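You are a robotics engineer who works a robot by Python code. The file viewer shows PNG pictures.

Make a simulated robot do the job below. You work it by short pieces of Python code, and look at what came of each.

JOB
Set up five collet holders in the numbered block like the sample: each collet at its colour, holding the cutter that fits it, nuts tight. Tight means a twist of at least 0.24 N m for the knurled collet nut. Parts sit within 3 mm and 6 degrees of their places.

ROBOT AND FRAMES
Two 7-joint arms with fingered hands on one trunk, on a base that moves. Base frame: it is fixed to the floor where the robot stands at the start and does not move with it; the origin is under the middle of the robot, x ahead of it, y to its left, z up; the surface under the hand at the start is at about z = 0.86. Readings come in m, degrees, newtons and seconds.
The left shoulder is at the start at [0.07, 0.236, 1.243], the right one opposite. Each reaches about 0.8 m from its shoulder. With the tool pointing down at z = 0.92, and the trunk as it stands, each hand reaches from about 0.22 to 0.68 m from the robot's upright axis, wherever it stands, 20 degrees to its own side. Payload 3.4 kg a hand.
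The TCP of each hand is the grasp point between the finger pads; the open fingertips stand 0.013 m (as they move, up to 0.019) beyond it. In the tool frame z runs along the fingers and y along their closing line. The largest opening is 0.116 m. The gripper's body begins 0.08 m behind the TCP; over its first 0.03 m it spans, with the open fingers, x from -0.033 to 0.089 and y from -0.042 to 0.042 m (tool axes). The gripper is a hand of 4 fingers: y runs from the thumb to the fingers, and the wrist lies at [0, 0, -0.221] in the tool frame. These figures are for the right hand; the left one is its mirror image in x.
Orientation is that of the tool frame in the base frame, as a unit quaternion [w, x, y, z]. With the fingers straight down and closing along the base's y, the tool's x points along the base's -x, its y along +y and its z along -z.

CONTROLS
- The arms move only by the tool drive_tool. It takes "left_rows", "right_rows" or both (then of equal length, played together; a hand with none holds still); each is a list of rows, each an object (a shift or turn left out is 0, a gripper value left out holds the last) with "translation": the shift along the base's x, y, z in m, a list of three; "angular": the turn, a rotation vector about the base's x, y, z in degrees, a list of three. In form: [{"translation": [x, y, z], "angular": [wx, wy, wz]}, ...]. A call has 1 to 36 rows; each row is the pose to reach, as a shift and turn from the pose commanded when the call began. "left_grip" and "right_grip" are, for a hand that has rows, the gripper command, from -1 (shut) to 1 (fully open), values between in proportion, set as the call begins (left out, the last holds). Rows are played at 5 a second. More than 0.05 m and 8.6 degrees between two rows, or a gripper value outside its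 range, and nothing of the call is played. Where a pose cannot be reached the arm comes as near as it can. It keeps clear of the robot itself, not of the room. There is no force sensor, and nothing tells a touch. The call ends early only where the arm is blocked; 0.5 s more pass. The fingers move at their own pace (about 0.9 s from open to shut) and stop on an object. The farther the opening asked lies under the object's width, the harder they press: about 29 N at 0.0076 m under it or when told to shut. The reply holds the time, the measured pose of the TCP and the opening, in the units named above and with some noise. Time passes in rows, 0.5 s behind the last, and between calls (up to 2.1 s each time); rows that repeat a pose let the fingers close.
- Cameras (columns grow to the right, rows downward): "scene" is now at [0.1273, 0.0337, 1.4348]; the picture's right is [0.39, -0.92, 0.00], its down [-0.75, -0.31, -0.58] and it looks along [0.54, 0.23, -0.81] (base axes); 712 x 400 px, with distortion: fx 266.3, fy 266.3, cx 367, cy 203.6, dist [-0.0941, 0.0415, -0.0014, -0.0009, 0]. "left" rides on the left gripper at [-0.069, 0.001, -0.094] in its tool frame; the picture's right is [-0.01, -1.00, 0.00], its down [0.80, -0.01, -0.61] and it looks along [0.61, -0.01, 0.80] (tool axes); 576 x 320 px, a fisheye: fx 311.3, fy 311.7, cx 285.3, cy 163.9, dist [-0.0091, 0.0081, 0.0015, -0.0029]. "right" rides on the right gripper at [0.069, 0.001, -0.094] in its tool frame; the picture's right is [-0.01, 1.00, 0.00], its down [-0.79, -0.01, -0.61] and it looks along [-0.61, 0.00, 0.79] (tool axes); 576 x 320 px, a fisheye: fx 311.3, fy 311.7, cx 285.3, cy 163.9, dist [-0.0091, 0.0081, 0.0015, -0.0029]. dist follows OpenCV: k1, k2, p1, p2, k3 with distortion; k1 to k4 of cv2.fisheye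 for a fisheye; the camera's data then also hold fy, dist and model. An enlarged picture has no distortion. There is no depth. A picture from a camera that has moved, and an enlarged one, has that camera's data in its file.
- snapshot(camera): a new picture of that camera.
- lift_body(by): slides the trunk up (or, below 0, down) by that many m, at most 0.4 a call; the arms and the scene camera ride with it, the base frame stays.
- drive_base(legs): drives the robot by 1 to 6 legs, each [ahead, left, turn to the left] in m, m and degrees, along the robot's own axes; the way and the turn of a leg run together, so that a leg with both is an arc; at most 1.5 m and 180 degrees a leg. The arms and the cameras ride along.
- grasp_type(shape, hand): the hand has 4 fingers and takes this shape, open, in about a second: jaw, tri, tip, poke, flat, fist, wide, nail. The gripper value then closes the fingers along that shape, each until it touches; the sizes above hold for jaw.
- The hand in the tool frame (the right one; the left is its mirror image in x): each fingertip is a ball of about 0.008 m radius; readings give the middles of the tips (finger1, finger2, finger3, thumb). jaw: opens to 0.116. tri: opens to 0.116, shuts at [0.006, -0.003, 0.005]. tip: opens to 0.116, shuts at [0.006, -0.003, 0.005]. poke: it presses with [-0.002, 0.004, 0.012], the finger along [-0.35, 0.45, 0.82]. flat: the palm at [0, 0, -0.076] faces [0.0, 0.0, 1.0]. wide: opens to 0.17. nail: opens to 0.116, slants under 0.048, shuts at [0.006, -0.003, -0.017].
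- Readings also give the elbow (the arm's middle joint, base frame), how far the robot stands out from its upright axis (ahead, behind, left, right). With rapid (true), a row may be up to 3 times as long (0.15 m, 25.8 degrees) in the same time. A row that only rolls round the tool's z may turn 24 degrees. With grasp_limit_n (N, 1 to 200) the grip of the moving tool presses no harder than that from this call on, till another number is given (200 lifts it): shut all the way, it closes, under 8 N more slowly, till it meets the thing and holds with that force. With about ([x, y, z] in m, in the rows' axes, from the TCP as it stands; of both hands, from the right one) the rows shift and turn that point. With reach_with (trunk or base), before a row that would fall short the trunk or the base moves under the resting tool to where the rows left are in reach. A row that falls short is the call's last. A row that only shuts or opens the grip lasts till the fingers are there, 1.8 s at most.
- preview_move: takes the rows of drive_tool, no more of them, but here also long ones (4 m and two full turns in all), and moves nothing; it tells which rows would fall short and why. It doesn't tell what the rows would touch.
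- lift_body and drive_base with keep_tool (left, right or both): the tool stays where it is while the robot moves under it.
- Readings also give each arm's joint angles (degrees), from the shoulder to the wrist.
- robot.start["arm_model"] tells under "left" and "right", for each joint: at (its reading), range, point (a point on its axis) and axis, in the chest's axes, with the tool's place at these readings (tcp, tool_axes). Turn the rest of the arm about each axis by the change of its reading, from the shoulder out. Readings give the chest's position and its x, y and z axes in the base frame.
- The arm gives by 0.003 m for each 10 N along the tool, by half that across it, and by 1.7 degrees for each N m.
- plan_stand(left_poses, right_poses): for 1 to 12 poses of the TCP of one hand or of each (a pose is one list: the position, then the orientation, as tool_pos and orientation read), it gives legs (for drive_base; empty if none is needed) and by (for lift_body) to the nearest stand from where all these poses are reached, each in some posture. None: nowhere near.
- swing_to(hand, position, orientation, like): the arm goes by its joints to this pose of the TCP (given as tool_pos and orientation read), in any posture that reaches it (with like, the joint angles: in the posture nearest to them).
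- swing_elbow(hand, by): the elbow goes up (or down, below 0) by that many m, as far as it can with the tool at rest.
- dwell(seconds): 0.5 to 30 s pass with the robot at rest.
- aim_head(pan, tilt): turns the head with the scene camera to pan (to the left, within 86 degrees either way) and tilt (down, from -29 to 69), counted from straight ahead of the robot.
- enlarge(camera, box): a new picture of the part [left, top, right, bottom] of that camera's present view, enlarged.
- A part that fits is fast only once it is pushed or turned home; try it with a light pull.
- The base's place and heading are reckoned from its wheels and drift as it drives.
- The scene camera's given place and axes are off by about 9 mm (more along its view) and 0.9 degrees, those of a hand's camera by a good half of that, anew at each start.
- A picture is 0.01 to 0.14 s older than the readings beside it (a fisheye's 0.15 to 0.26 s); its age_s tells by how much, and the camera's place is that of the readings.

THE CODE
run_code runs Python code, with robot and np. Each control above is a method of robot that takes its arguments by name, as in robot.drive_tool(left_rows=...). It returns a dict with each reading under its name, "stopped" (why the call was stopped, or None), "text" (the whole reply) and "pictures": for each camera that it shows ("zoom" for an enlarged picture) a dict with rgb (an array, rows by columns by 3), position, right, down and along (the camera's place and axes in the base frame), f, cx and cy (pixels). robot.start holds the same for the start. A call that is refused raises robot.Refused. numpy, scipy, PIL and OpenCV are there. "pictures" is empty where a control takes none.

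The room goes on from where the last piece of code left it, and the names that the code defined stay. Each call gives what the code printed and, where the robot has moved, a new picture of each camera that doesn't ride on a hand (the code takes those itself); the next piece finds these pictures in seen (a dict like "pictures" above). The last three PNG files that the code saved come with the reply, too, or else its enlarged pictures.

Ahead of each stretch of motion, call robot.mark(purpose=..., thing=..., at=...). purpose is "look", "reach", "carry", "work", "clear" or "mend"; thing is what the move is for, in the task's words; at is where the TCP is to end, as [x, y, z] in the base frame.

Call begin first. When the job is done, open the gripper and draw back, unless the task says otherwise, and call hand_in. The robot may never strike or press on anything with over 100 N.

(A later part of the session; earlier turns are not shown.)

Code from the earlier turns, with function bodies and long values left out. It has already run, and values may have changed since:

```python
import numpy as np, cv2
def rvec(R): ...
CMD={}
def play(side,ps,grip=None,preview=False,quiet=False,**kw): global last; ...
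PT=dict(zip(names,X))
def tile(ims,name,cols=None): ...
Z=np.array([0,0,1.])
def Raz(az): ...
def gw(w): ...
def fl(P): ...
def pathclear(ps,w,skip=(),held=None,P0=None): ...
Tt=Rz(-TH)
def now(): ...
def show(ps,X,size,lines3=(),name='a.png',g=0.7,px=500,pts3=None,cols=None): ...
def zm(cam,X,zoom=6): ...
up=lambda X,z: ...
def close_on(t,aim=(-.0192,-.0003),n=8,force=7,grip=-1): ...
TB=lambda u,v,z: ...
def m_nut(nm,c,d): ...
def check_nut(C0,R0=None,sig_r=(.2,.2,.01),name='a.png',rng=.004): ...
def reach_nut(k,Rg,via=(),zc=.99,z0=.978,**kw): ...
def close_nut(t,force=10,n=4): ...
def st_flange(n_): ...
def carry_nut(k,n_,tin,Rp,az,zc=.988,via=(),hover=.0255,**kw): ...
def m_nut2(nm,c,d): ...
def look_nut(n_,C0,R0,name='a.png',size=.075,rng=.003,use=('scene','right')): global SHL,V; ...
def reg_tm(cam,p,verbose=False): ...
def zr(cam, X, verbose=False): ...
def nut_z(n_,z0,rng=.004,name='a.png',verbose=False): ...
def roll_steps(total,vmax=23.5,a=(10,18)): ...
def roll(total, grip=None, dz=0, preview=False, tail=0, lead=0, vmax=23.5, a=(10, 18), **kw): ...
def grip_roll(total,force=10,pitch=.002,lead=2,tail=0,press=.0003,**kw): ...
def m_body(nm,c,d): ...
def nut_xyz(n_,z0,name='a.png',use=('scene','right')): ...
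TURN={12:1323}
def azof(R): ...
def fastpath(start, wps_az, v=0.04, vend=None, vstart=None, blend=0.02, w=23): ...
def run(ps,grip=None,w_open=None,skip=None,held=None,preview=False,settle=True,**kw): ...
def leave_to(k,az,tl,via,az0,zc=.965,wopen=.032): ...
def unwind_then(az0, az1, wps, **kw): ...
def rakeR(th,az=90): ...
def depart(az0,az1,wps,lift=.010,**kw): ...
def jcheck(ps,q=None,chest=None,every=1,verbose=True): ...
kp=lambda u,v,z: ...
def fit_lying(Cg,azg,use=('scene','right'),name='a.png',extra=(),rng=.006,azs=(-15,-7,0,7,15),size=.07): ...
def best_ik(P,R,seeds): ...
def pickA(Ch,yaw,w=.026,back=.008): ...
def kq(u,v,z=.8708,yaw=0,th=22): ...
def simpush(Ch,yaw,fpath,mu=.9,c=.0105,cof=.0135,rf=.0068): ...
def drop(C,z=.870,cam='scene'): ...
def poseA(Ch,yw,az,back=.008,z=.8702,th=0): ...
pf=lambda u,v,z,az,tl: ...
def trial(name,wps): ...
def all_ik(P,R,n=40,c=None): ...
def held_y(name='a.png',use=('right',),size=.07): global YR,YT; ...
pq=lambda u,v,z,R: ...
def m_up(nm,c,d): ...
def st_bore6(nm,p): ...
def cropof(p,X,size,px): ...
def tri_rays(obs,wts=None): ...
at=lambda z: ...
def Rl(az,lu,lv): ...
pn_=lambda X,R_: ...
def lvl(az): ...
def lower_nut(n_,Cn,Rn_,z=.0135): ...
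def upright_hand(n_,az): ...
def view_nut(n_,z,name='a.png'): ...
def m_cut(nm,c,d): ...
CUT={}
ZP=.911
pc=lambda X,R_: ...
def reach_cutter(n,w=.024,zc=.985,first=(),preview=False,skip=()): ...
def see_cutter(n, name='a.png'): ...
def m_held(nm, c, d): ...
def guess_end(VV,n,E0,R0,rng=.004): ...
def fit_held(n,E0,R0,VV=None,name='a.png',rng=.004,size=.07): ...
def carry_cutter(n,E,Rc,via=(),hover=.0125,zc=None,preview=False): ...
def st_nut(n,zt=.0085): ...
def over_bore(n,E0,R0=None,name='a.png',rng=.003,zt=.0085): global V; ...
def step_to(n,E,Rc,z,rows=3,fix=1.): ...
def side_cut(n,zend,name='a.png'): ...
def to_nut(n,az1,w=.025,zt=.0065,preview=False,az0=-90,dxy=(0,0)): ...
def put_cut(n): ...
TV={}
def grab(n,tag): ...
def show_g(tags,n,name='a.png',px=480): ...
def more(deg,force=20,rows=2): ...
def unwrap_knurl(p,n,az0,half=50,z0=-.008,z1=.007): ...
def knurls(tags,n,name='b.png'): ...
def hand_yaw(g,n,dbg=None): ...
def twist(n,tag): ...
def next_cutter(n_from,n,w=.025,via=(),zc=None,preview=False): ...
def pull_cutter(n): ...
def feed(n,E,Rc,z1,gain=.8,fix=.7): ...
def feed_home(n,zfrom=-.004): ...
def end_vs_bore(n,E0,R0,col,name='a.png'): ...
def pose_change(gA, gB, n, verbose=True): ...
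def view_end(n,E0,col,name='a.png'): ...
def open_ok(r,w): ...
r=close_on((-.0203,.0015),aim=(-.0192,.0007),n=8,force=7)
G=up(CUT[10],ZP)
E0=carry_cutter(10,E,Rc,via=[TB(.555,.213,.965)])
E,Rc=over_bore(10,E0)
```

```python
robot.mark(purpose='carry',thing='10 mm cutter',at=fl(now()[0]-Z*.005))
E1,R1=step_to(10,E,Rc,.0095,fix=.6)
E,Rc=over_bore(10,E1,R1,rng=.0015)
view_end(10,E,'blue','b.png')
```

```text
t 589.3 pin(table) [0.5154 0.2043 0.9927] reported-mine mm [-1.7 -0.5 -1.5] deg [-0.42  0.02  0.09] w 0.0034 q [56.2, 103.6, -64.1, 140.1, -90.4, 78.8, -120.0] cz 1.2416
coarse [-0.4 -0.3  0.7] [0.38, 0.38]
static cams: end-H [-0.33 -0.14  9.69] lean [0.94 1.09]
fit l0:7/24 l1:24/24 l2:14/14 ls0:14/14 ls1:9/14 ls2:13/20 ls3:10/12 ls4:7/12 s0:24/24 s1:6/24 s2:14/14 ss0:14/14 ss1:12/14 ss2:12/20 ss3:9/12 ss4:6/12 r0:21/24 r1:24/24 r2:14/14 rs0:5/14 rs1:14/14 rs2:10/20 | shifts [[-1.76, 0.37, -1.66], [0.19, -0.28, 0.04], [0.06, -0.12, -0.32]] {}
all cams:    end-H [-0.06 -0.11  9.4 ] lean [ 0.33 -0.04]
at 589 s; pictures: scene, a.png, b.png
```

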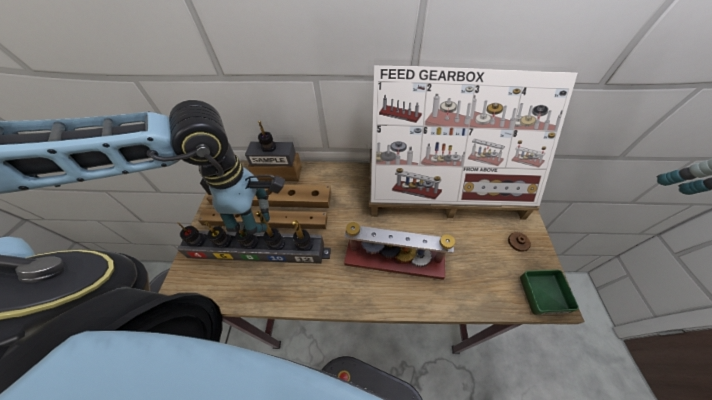

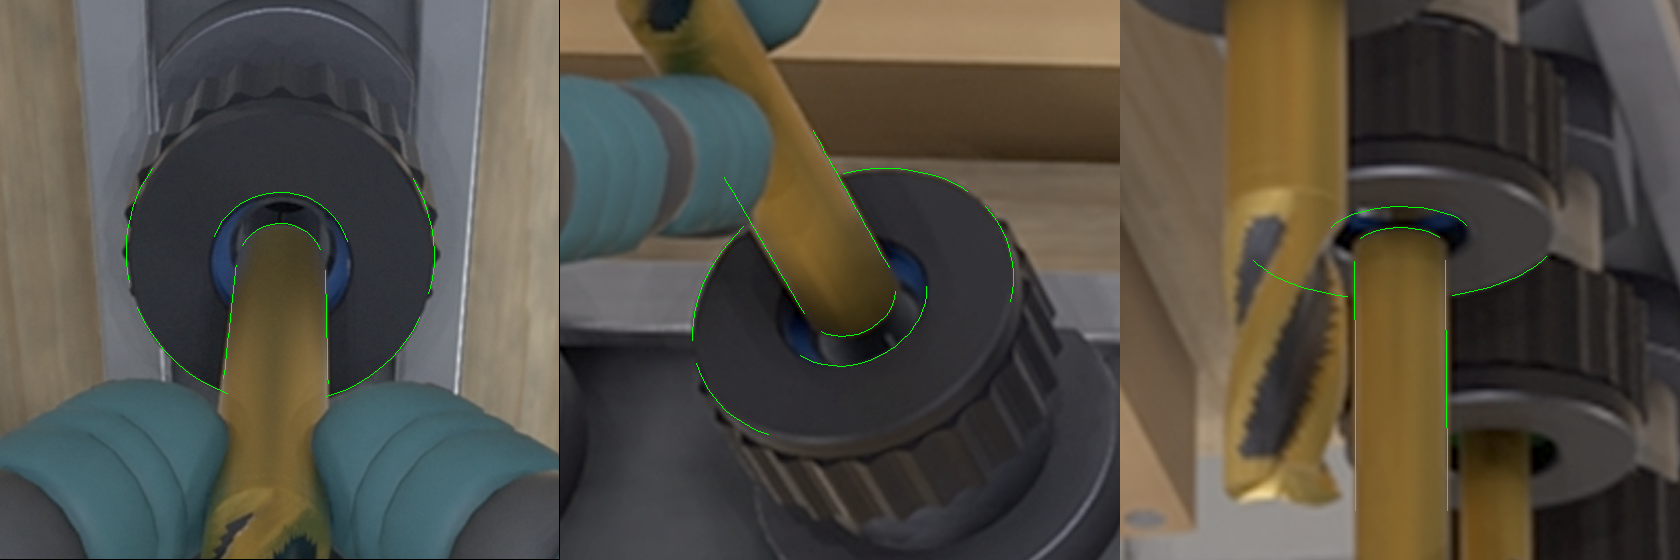

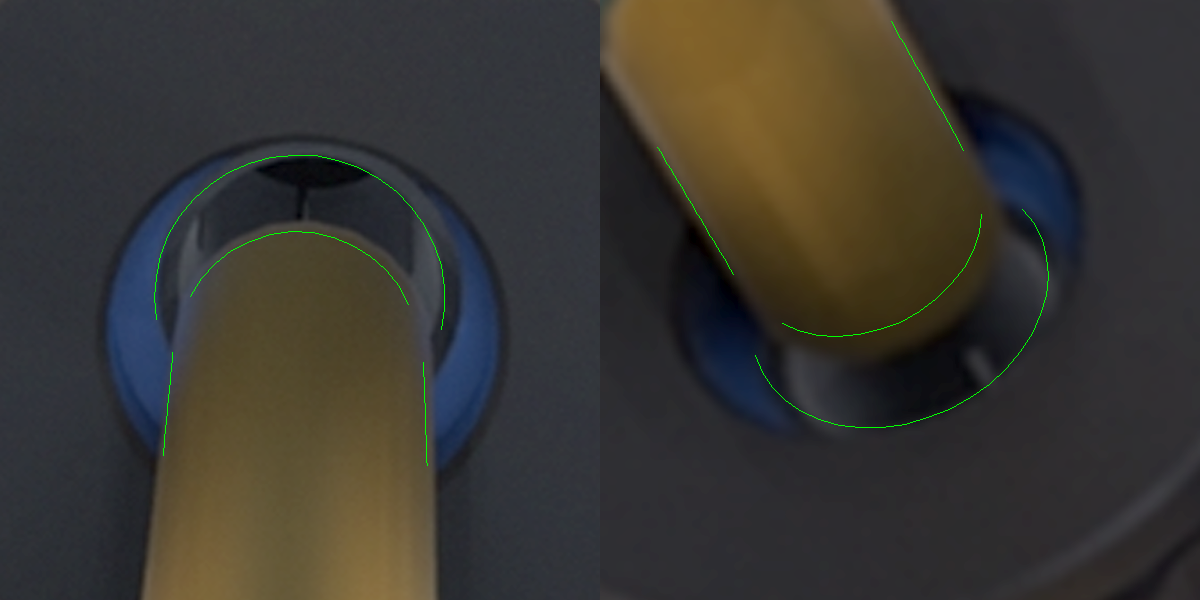

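```python
r=feed(10,E,Rc,-.004)
```

```text
t 591.1 pin(table) [0.5153 0.2044 0.9793] reported-mine mm [-1.2 -1.6  0.1] deg [-0.26 -0.29  0.07] w 0.0034 q [54.6, 103.1, -65.7, 140.1, -93.3, 76.6, -119.3] cz 1.2416
[[-0.0192, 0.0101, 0.0048], [0.0188, 0.0057, 0.004], [0.0195, -0.0059, 0.0043], [-0.0193, -0.0118, 0.0048]]
at 591 s; pictures: scene, a.png
```

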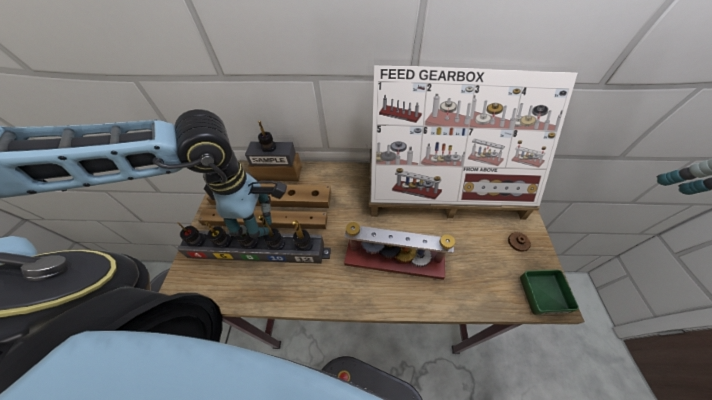

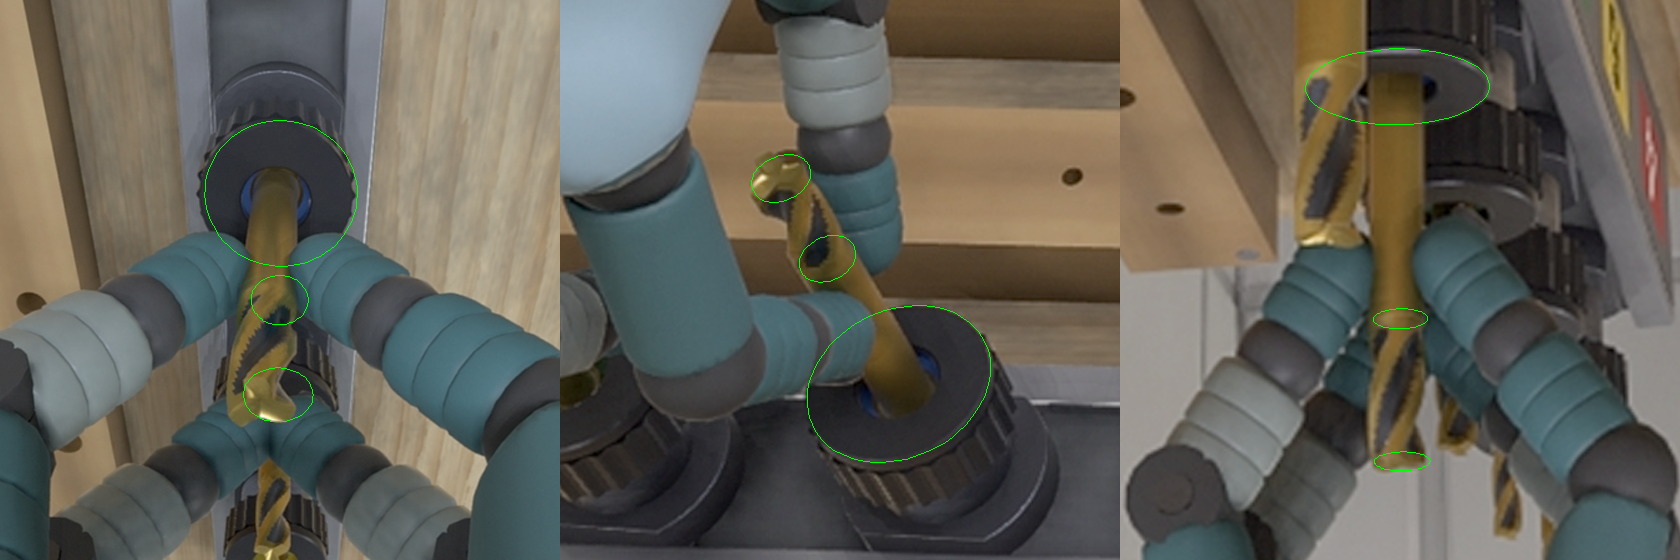

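```python
feed_home(10)
put_cut(10)
to_nut(10,-47,w=.03,zt=.007,dxy=(-.0003,.0002),preview=True)
P=PT['hh10']+Z*.007
for w in (.03,):
    for az in (-142,-138,-135,-130,-125,-90,-55,-50,-47,-43):
        c=pathclear([(P,Raz(az))]*2,w,['table','N10','K10','Hhole10','c10'],P0=(P,Raz(az))); print(w,az,c[0],end=' | ')
```

```text
t 592.7 pin(table) [0.5153 0.2044 0.9573] reported-mine mm [-0.8 -0.6  0.4] deg [-0.2  -0.45 -0.02] w 0.0035 q [52.0, 101.9, -68.0, 139.2, -97.0, 73.4, -118.5] cz 1.2415
[[-0.0192, 0.0101, 0.0048], [0.0188, 0.0057, 0.004], [0.0195, -0.0059, 0.0043], [-0.0189, -0.0112, 0.0041]]
8 [('N8', 3.4), ('N12', 4.2), ('c12', 8.6), ('c8', 9.3)]
margins [117.  46.  78.   5.  63.  38.  53.] err [0. 0.] q end [  51.   96.  -69.  137. -101.   75.  -71.]
0.03 -142 ('c12', -0.1) | 0.03 -138 ('N12', 2.1) | 0.03 -135 ('N12', 2.9) | 0.03 -130 ('N12', 4.8) | 0.03 -125 ('N12', 7.0) | 0.03 -90 ('block', 22.0) | 0.03 -55 ('N8', 7.1) | 0.03 -50 ('N8', 4.8) | 0.03 -47 ('N8', 3.7) | 0.03 -43 ('N8', 2.4) |
at 593 s; pictures: scene, a.png
```

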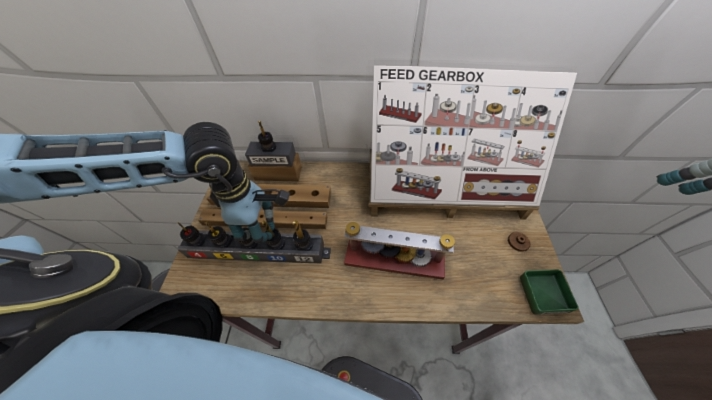

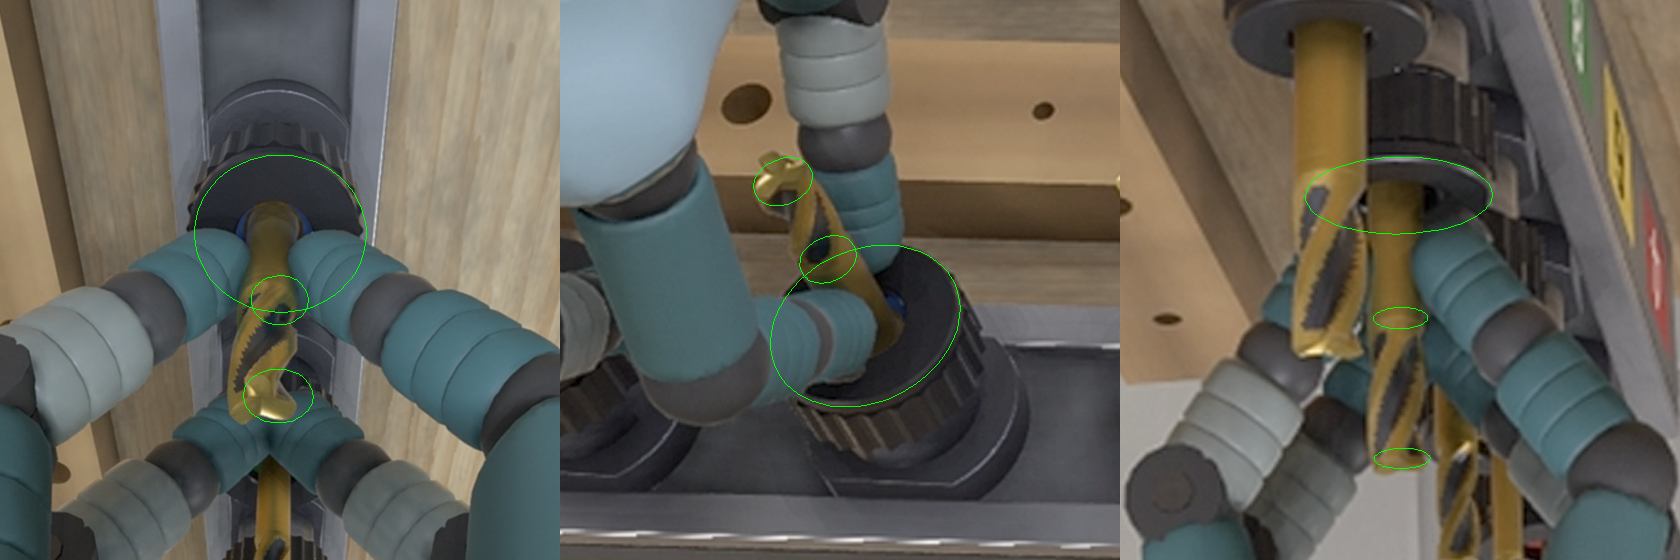

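```python
r=to_nut(10,-47,w=.03,zt=.007,dxy=(-.0003,.0002)); print(r['left_fingertips'])
twist(10,'10a'); show_g(['10a'],10)
```

```text
8 [('N8', 3.4), ('N12', 4.2), ('c12', 8.6), ('c8', 9.3)]
margins [117.  46.  78.   5.  63.  38.  53.] err [0. 0.] q end [  51.   96.  -69.  137. -101.   75.  -71.]
t 594.6 pin(table) [0.5256 0.1898 0.9393] reported-mine mm [ 0.1 -1.5 -1.5] deg [ 0.03 -0.35  0.04] w 0.0316 q [49.1, 95.7, -68.0, 138.8, -102.4, 74.6, -69.7] cz 1.2401
[[-0.019, 0.0233, 0.004], [0.0189, 0.0231, 0.0033], [0.019, -0.0225, 0.0042], [-0.0191, -0.0227, 0.0051]]
10a az -47.0 rails (np.float64(-0.52), 2.17) reading 0.04
at 595 s; pictures: scene, a.png
```

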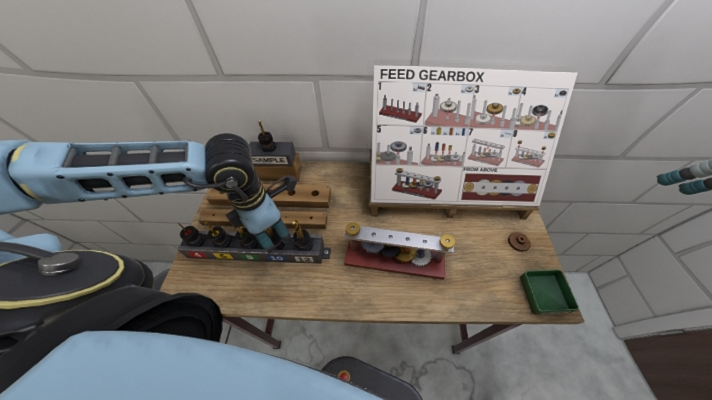

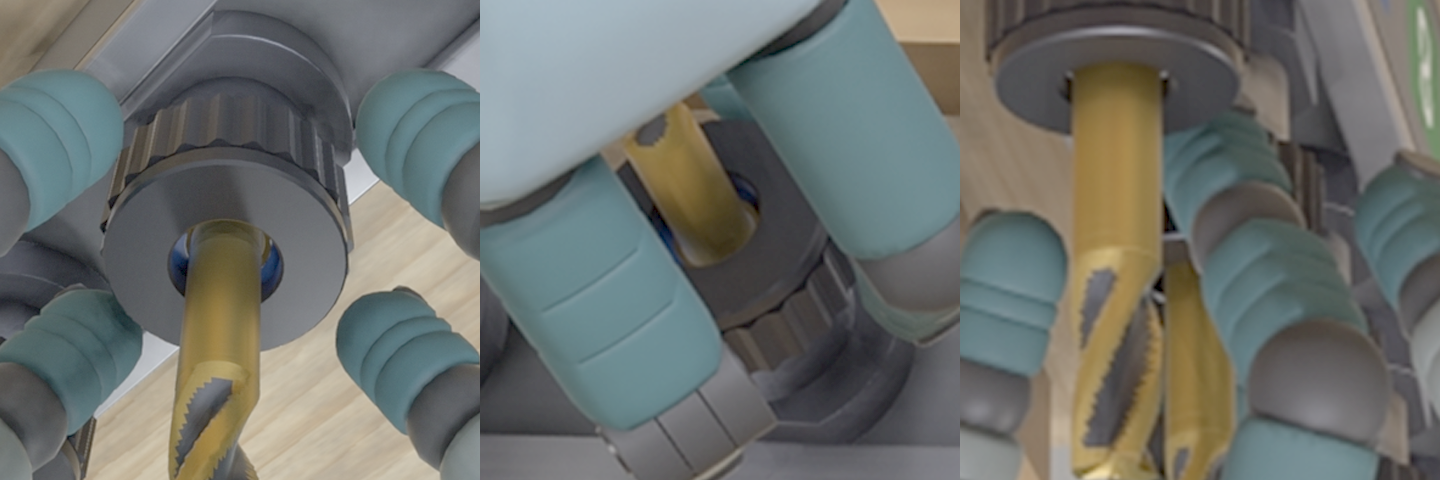

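```python
P,R=CMD['left']; P=P+Tt.T@np.array([.0011,.0005,0]); CMD['left']=(P,R)
robot.mark(purpose='work',thing='collet nut',at=fl(P))
r=grip_roll(85,force=12,pitch=.0015,lead=3,tail=0,press=0,vmax=22,a=(10,18)); print(r['left_fingertips']); TURN[10]+=85
r=roll(-85,grip=gw(.03),lead=2,vmax=22); print(r['left_fingertips'])
twist(10,'10b'); show_g(['10b'],10)
```

```text
t 597.7 pin(table) [0.5013 0.1897 0.9389] reported-mine mm [ 0.9  0.6 -1.1] deg [-0.28 -0.2   0.38] w 0.0109 q [45.4, 96.0, -64.6, 138.3, -101.8, 73.8, -155.0] cz 1.2394
[[-0.0196, 0.017, 0.0044], [0.018, 0.006, 0.0043], [0.0192, -0.0059, 0.0016], [-0.0197, -0.0132, 0.0032]]
t 600.5 pin(table) [0.5267 0.1903 0.9389] reported-mine mm [-1.7 -2.3 -2.3] deg [ 0.07 -0.36  0.04] w 0.0311 q [43.8, 95.8, -63.0, 138.7, -102.4, 74.1, -69.5] cz 1.2407
[[-0.0193, 0.0227, 0.0037], [0.0191, 0.0232, 0.0051], [0.0194, -0.0232, 0.0045], [-0.019, -0.0229, 0.0037]]
10b az -47.0 rails (np.float64(-0.78), 2.4) reading 0.04
at 601 s; pictures: scene, a.png
```

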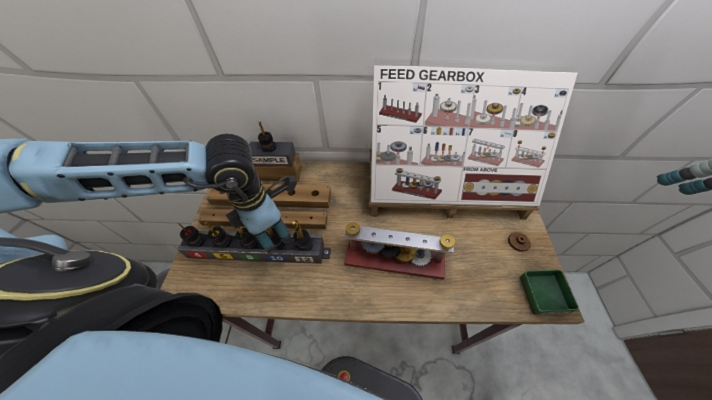

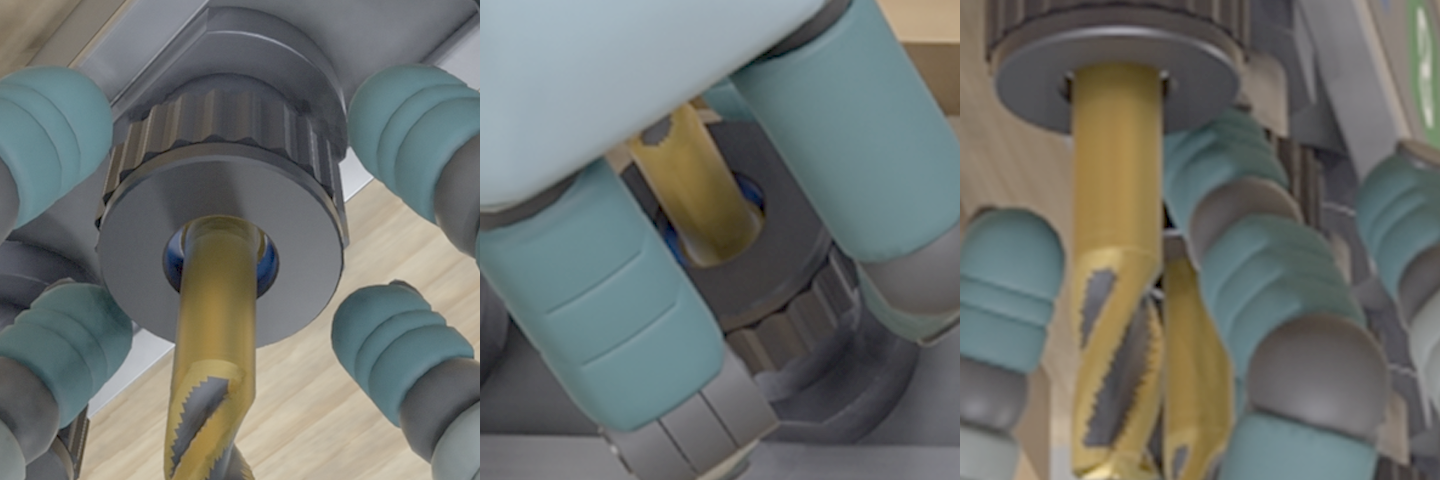

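```python
r=grip_roll(85,force=12,pitch=.0015,lead=3,tail=0,press=0,vmax=22,a=(10,18)); print(r['left_fingertips']); TURN[10]+=85
twist(10,'10c')
r=roll(-80,grip=gw(.03),lead=2,vmax=22); print(r['left_fingertips']); assert open_ok(r,.03)
r=grip_roll(3,force=20,pitch=.0015,lead=3,tail=1,press=0,vmax=8,a=(8,8)); print(r['left_fingertips']); TURN[10]+=3
twist(10,'10d')
r=grip_roll(27,force=20,pitch=.0015,lead=0,tail=1,press=0,vmax=12,a=(10,12)); print(r['left_fingertips']); TURN[10]+=27
twist(10,'10e')
knurls(['10c','10d','10e'],10); show_g(['10d','10e'],10)
```

```text
t 604.0 pin(table) [0.5013 0.1897 0.9386] reported-mine mm [ 0.1 -1.8 -2. ] deg [-0.49 -0.29  0.16] w 0.0119 q [43.5, 96.5, -62.5, 138.6, -101.4, 73.4, -155.1] cz 1.2388
[[-0.0194, 0.015, 0.0036], [0.019, 0.0106, 0.0041], [0.0191, -0.009, 0.0032], [-0.0204, -0.0121, 0.0041]]
10c az -132.0 rails (np.float64(0.72), 2.71) reading 0.16
t 606.9 pin(table) [0.5254 0.1893 0.9386] reported-mine mm [-1.8 -0.8 -1.2] deg [0.02 0.07 0.18] w 0.031 q [42.1, 95.9, -61.0, 138.6, -101.6, 74.3, -74.6] cz 1.2388
[[-0.0188, 0.0223, 0.0053], [0.0194, 0.0232, 0.0042], [0.0186, -0.0232, 0.0052], [-0.0193, -0.0232, 0.0036]]
t 609.2 pin(table) [0.5247 0.1887 0.9386] reported-mine mm [-0.8 -1.7 -1.9] deg [-0.05  0.07  0.32] w 0.0126 q [42.0, 96.0, -60.9, 138.7, -101.7, 74.1, -77.4] cz 1.2392
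[[-0.0185, 0.0118, 0.004], [0.0189, 0.0097, 0.003], [0.0197, -0.0093, 0.0034], [-0.0195, -0.01, 0.0017]]
10d az -55.0 rails (np.float64(0.18), 1.97) reading 0.32
t 610.5 pin(table) [0.5165 0.1853 0.9384] reported-mine mm [-1.1 -1.1 -3.2] deg [-0.3   0.05  0.46] w 0.0121 q [40.9, 96.4, -60.1, 138.5, -101.3, 73.4, -104.7] cz 1.2392
[[-0.0193, 0.0131, 0.0039], [0.0189, 0.0097, 0.003], [0.0197, -0.0093, 0.0034], [-0.0193, -0.0094, 0.0019]]
10e az -82.0 rails (np.float64(1.08), 1.67) reading 0.46
at 610 s; pictures: scene, b.png, a.png
```

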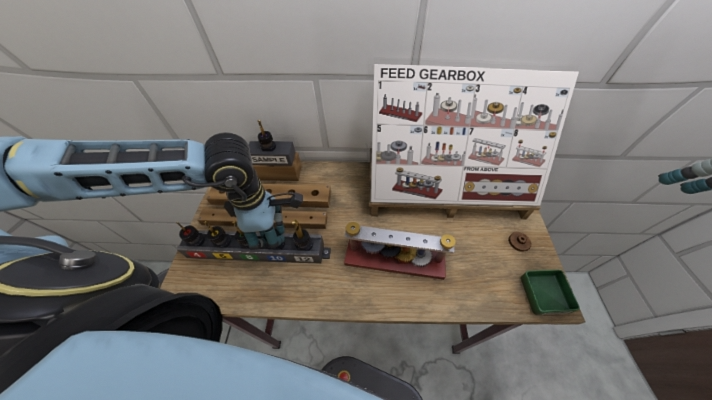

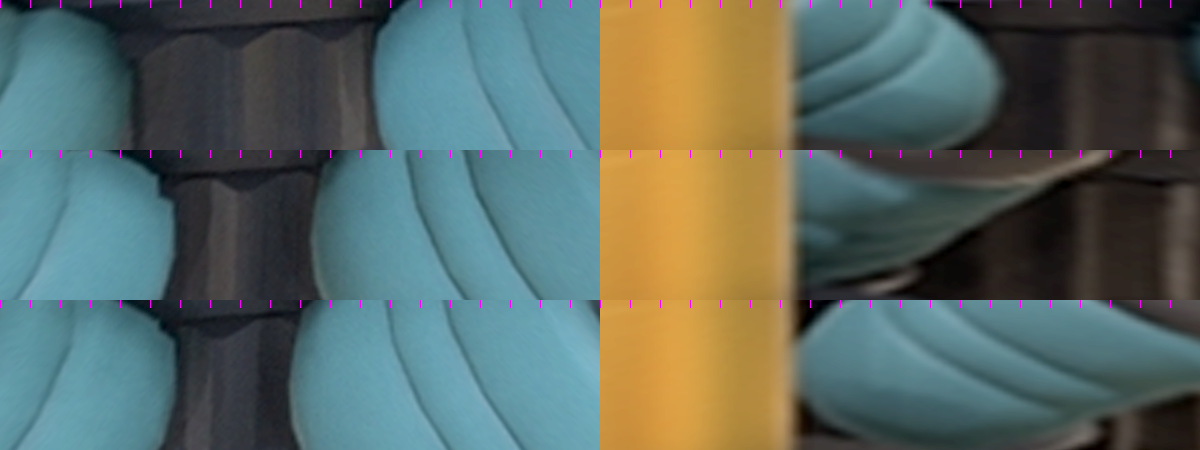

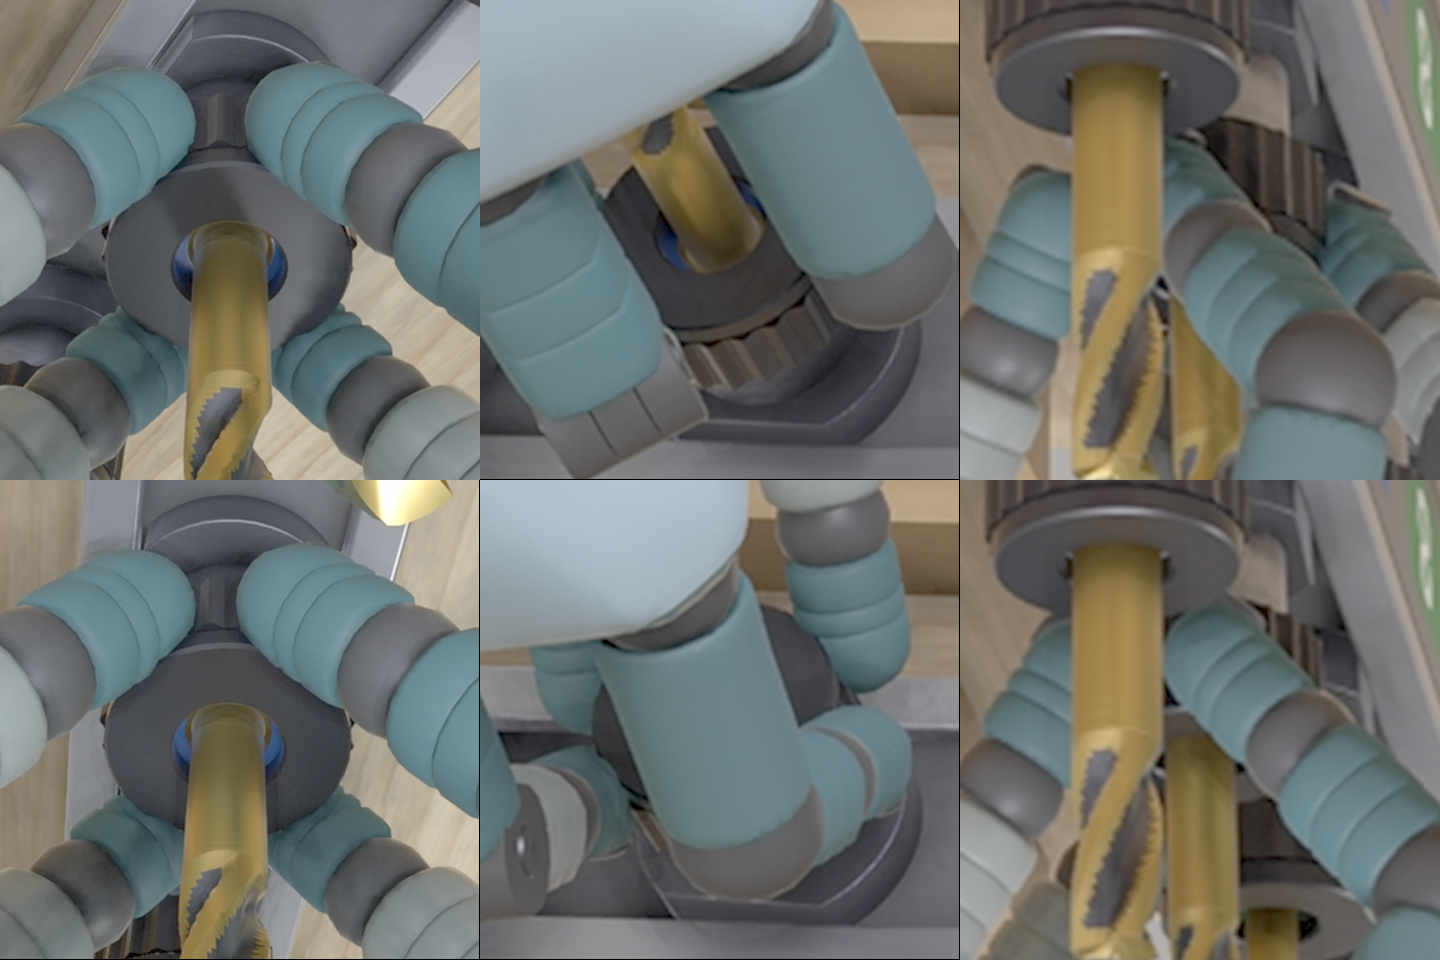

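```python
r=more(18); TURN[10]+=18
twist(10,'10f')
knurls(['10d','10e','10f'],10); show_g(['10e','10f'],10)
```

```text
t 611.4 pin(table) [0.5107 0.1853 0.9384] reported-mine mm [-0.2 -0.2 -2.2] deg [-0.13 -0.23  0.95] w 0.0115 q [40.2, 96.5, -59.4, 138.6, -101.5, 73.2, -122.1] cz 1.2392
[[-0.0193, 0.0131, 0.0039], [0.0188, 0.0091, 0.0024], [0.0197, -0.0093, 0.0034], [-0.0214, -0.0079, 0.0021]]
10f az -100.0 rails (np.float64(1.4), 2.56) reading 0.95
at 611 s; pictures: scene, b.png, a.png
```

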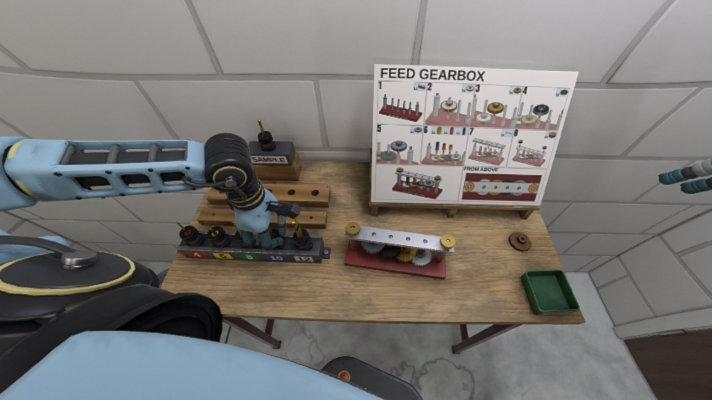

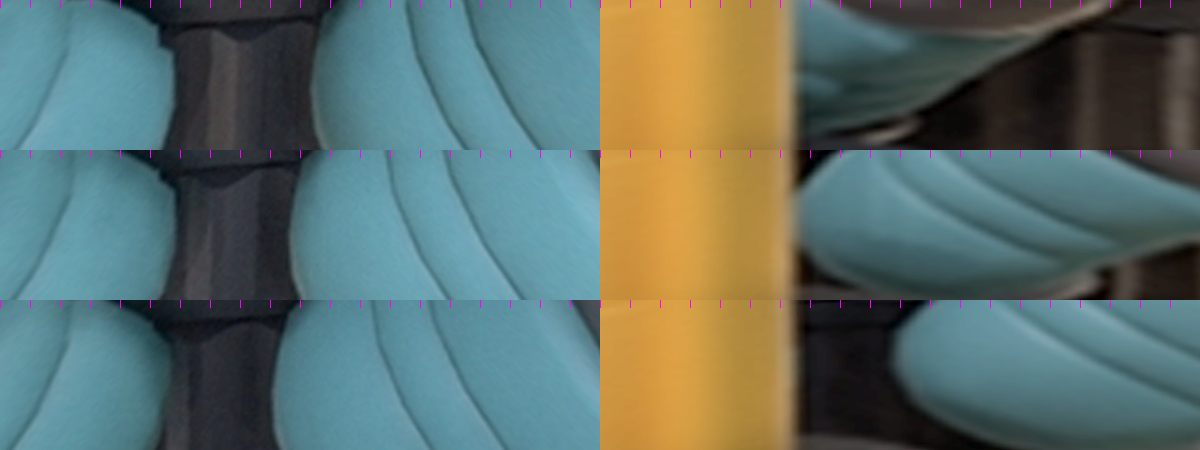

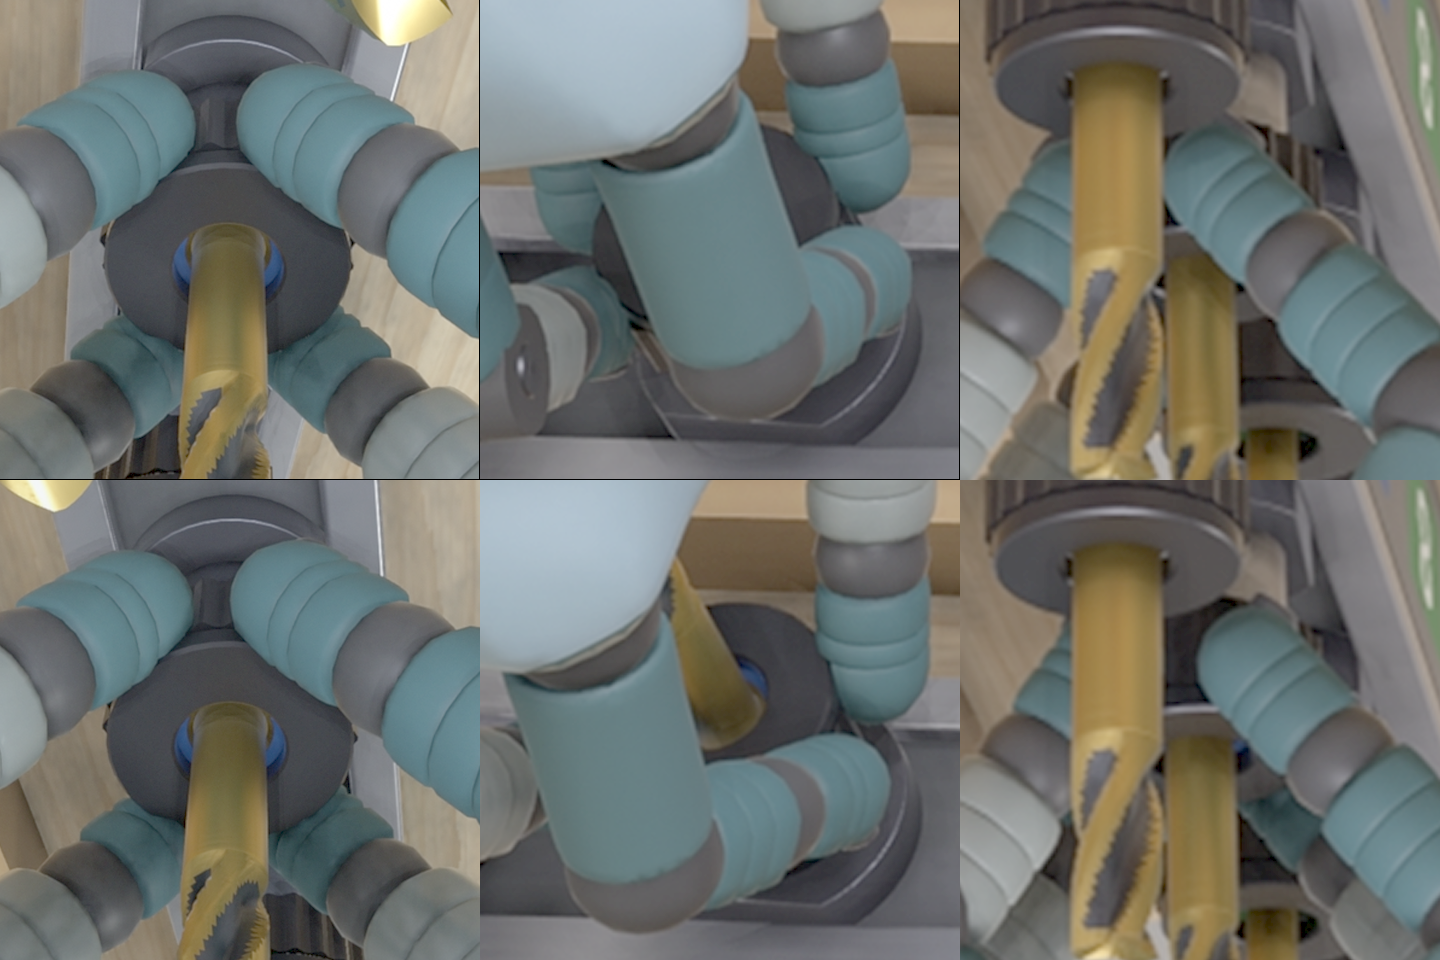

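```python
r=more(12); TURN[10]+=12
twist(10,'10g')
knurls(['10e','10f','10g'],10); show_g(['10f','10g'],10)
```

```text
t 612.4 pin(table) [0.5069 0.1863 0.9383] reported-mine mm [-0.1 -0.4 -3.9] deg [-0.12 -0.48  1.15] w 0.0094 q [39.7, 96.5, -59.0, 138.7, -101.8, 73.2, -133.8] cz 1.2381
[[-0.0194, 0.0144, 0.0039], [0.0182, 0.0048, 0.0007], [0.0197, -0.0077, 0.0015], [-0.0234, -0.0057, 0.001]]
10g az -112.0 rails (np.float64(1.98), 4.34) reading 1.15
at 612 s; pictures: scene, b.png, a.png
```

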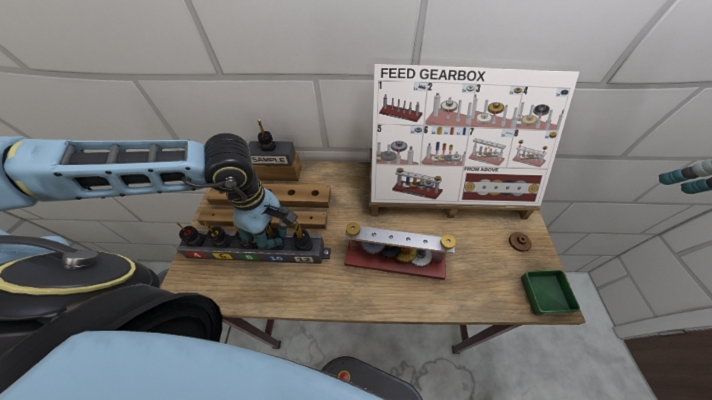

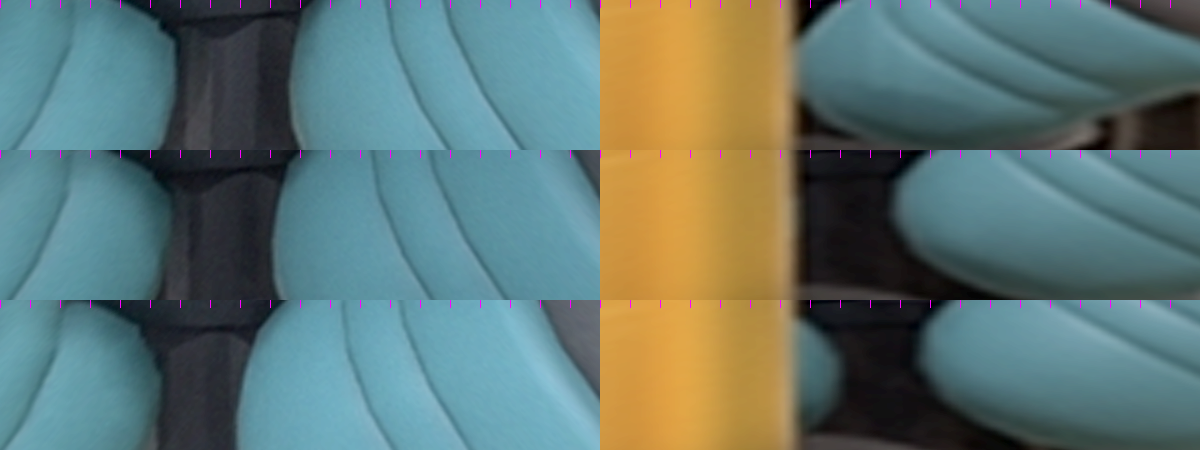

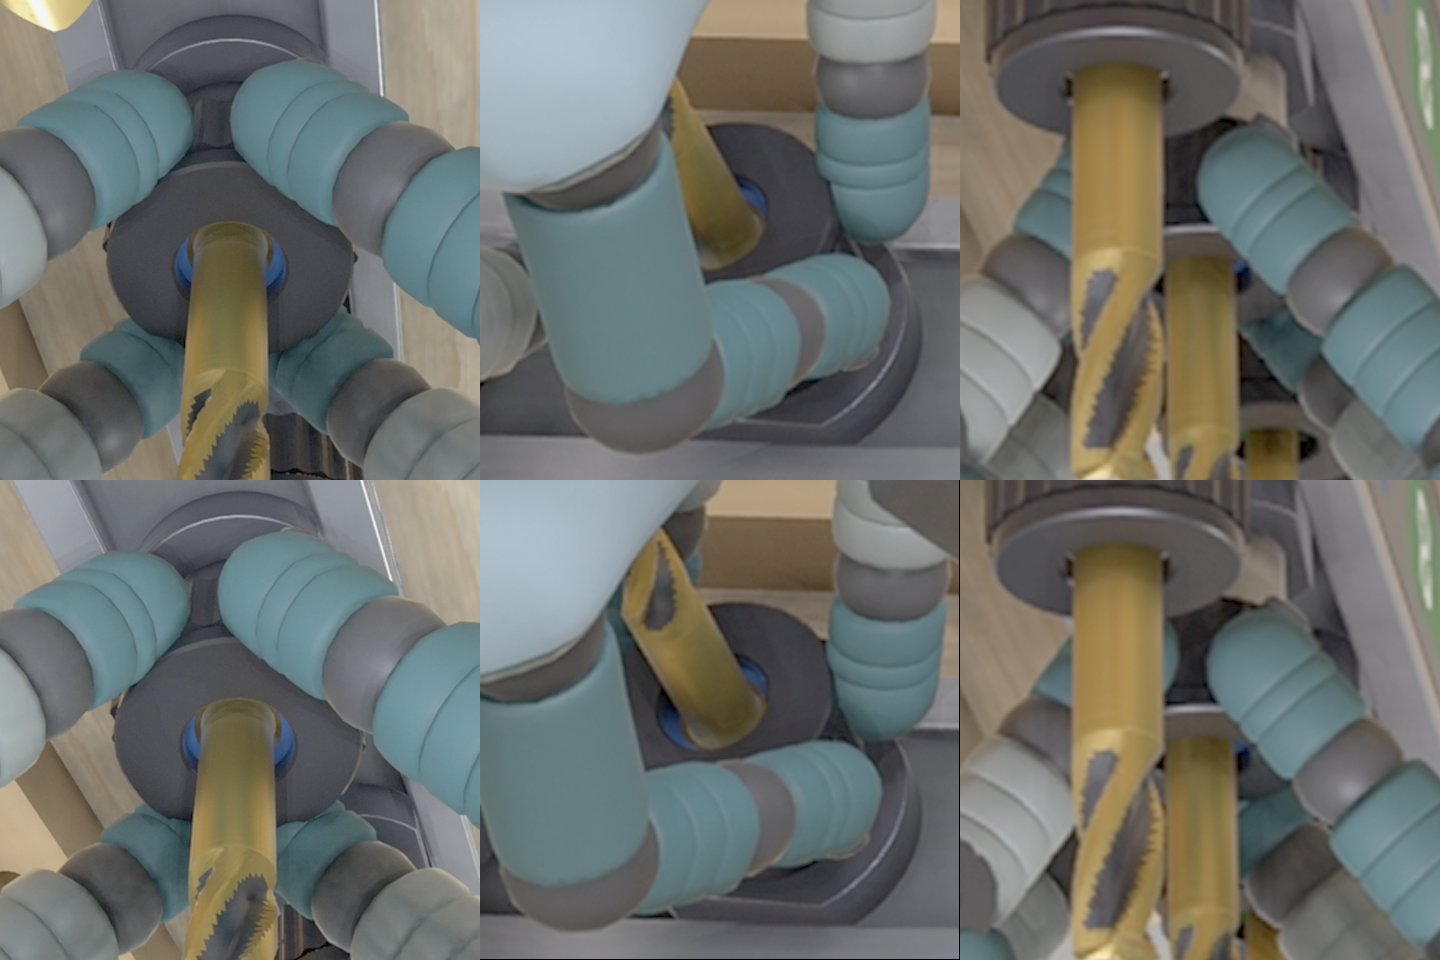

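```python
P,R=CMD['left']
robot.mark(purpose='clear',thing='collet nut',at=fl(P+Z*.11))
r=play('left',[(P,R)],grip=gw(.032),quiet=True); print(r['t'],r['left_fingertips'])
twist(10,'10h'); print(pose_change(TV['10g'],TV['10h'],10)[0])
for k,g in TV.items():
    n={'4':4,'6':6,'8':8,'1':10}.get(k[0]) if len(k)>1 else 12
    print(k,n,'az',round(azof(g['pose'][1])),'rails',hand_yaw(g,n),'read',round((Tt@rvec(g['rep'][1]@g['pose'][1].T))[2],2),'thumb',np.round(g['tips'][3]*1000,1),'f2',np.round(g['tips'][1]*1000,1)) if k in ('4','5','6','8a','8b','4b','4c','4d','4e','4f','6o','6p','6q','10e','10f','10g','10h') else None
show_g(['10h'],10)
```

```text
613.7 [[-0.0193, 0.0247, 0.005], [0.0187, 0.025, 0.0053], [0.019, -0.0249, 0.0051], [-0.0176, -0.0251, 0.0053]]
10h az -112.0 rails (np.float64(0.14), 3.69) reading 0.14
[(-1.77, 0.88, 235961)]
4 12 az -112 rails (np.float64(0.42), 2.23) read 0.31 thumb [-20.1 -12.5   3.2] f2 [19.1  6.5  2.3]
5 12 az -124 rails (np.float64(1.04), 1.51) read 0.93 thumb [-20.1 -12.5   3.2] f2 [18.4  5.4  3.1]
6 12 az -132 rails (np.float64(0.56), 1.25) read 1.23 thumb [-20. -12.   3.] f2 [19.1  4.4  1.7]
8a 8 az 110 rails (np.float64(-0.54), 1.86) read 0.06 thumb [-17.7 -19.9   5. ] f2 [18.9 20.2  5. ]
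8b 8 az -85 rails (np.float64(1.74), 2.23) read 0.74 thumb [-23.   -5.9   0.6] f2 [19.8  4.   1. ]
4b 4 az -45 rails (np.float64(0.76), 2.7) read -0.04 thumb [-20.7  -9.1   2.3] f2 [19.4  8.1  2.6]
4c 4 az -61 rails (np.float64(1.06), 1.96) read 0.48 thumb [-21.5  -7.5   2.3] f2 [18.4  7.3  2.6]
4d 4 az -77 rails (np.float64(1.0), 1.79) read 0.74 thumb [-23.1  -3.6   0.4] f2 [19.   2.2  0.6]
4e 4 az -77 rails (np.float64(0.32), 1.68) read 0.23 thumb [-17.7 -20.3   4.9] f2 [19.  20.1  4.9]
4f 4 az -90 rails (np.float64(1.1), 1.4) read 0.59 thumb [-22.4   2.6  -3.2] f2 [19.1  5.3  1.9]
6o 6 az -82 rails (np.float64(0.72), 2.24) read 0.59 thumb [-20.5 -10.7   3.1] f2 [19.5  5.4  1.9]
6p 6 az -98 rails (np.float64(1.58), 3.09) read 0.95 thumb [-22.6  -7.    2. ] f2 [18.7  2.6  1.4]
6q 6 az -98 rails (np.float64(0.16), 2.27) read 0.2 thumb [-18.8 -23.1   5.3] f2 [18.7 23.8  4.7]
10e 10 az -82 rails (np.float64(1.08), 1.67) read 0.46 thumb [-19.3  -9.4   1.9] f2 [18.9  9.7  3. ]
10f 10 az -100 rails (np.float64(1.4), 2.56) read 0.95 thumb [-21.4  -7.9   2.1] f2 [18.8  9.1  2.4]
10g 10 az -112 rails (np.float64(1.98), 4.34) read 1.15 thumb [-23.4  -5.7   1. ] f2 [18.2  4.8  0.7]
10h 10 az -112 rails (np.float64(0.14), 3.69) read 0.14 thumb [-17.6 -25.1   5.3] f2 [18.7 25.   5.3]
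at 614 s; pictures: scene, a.png
```

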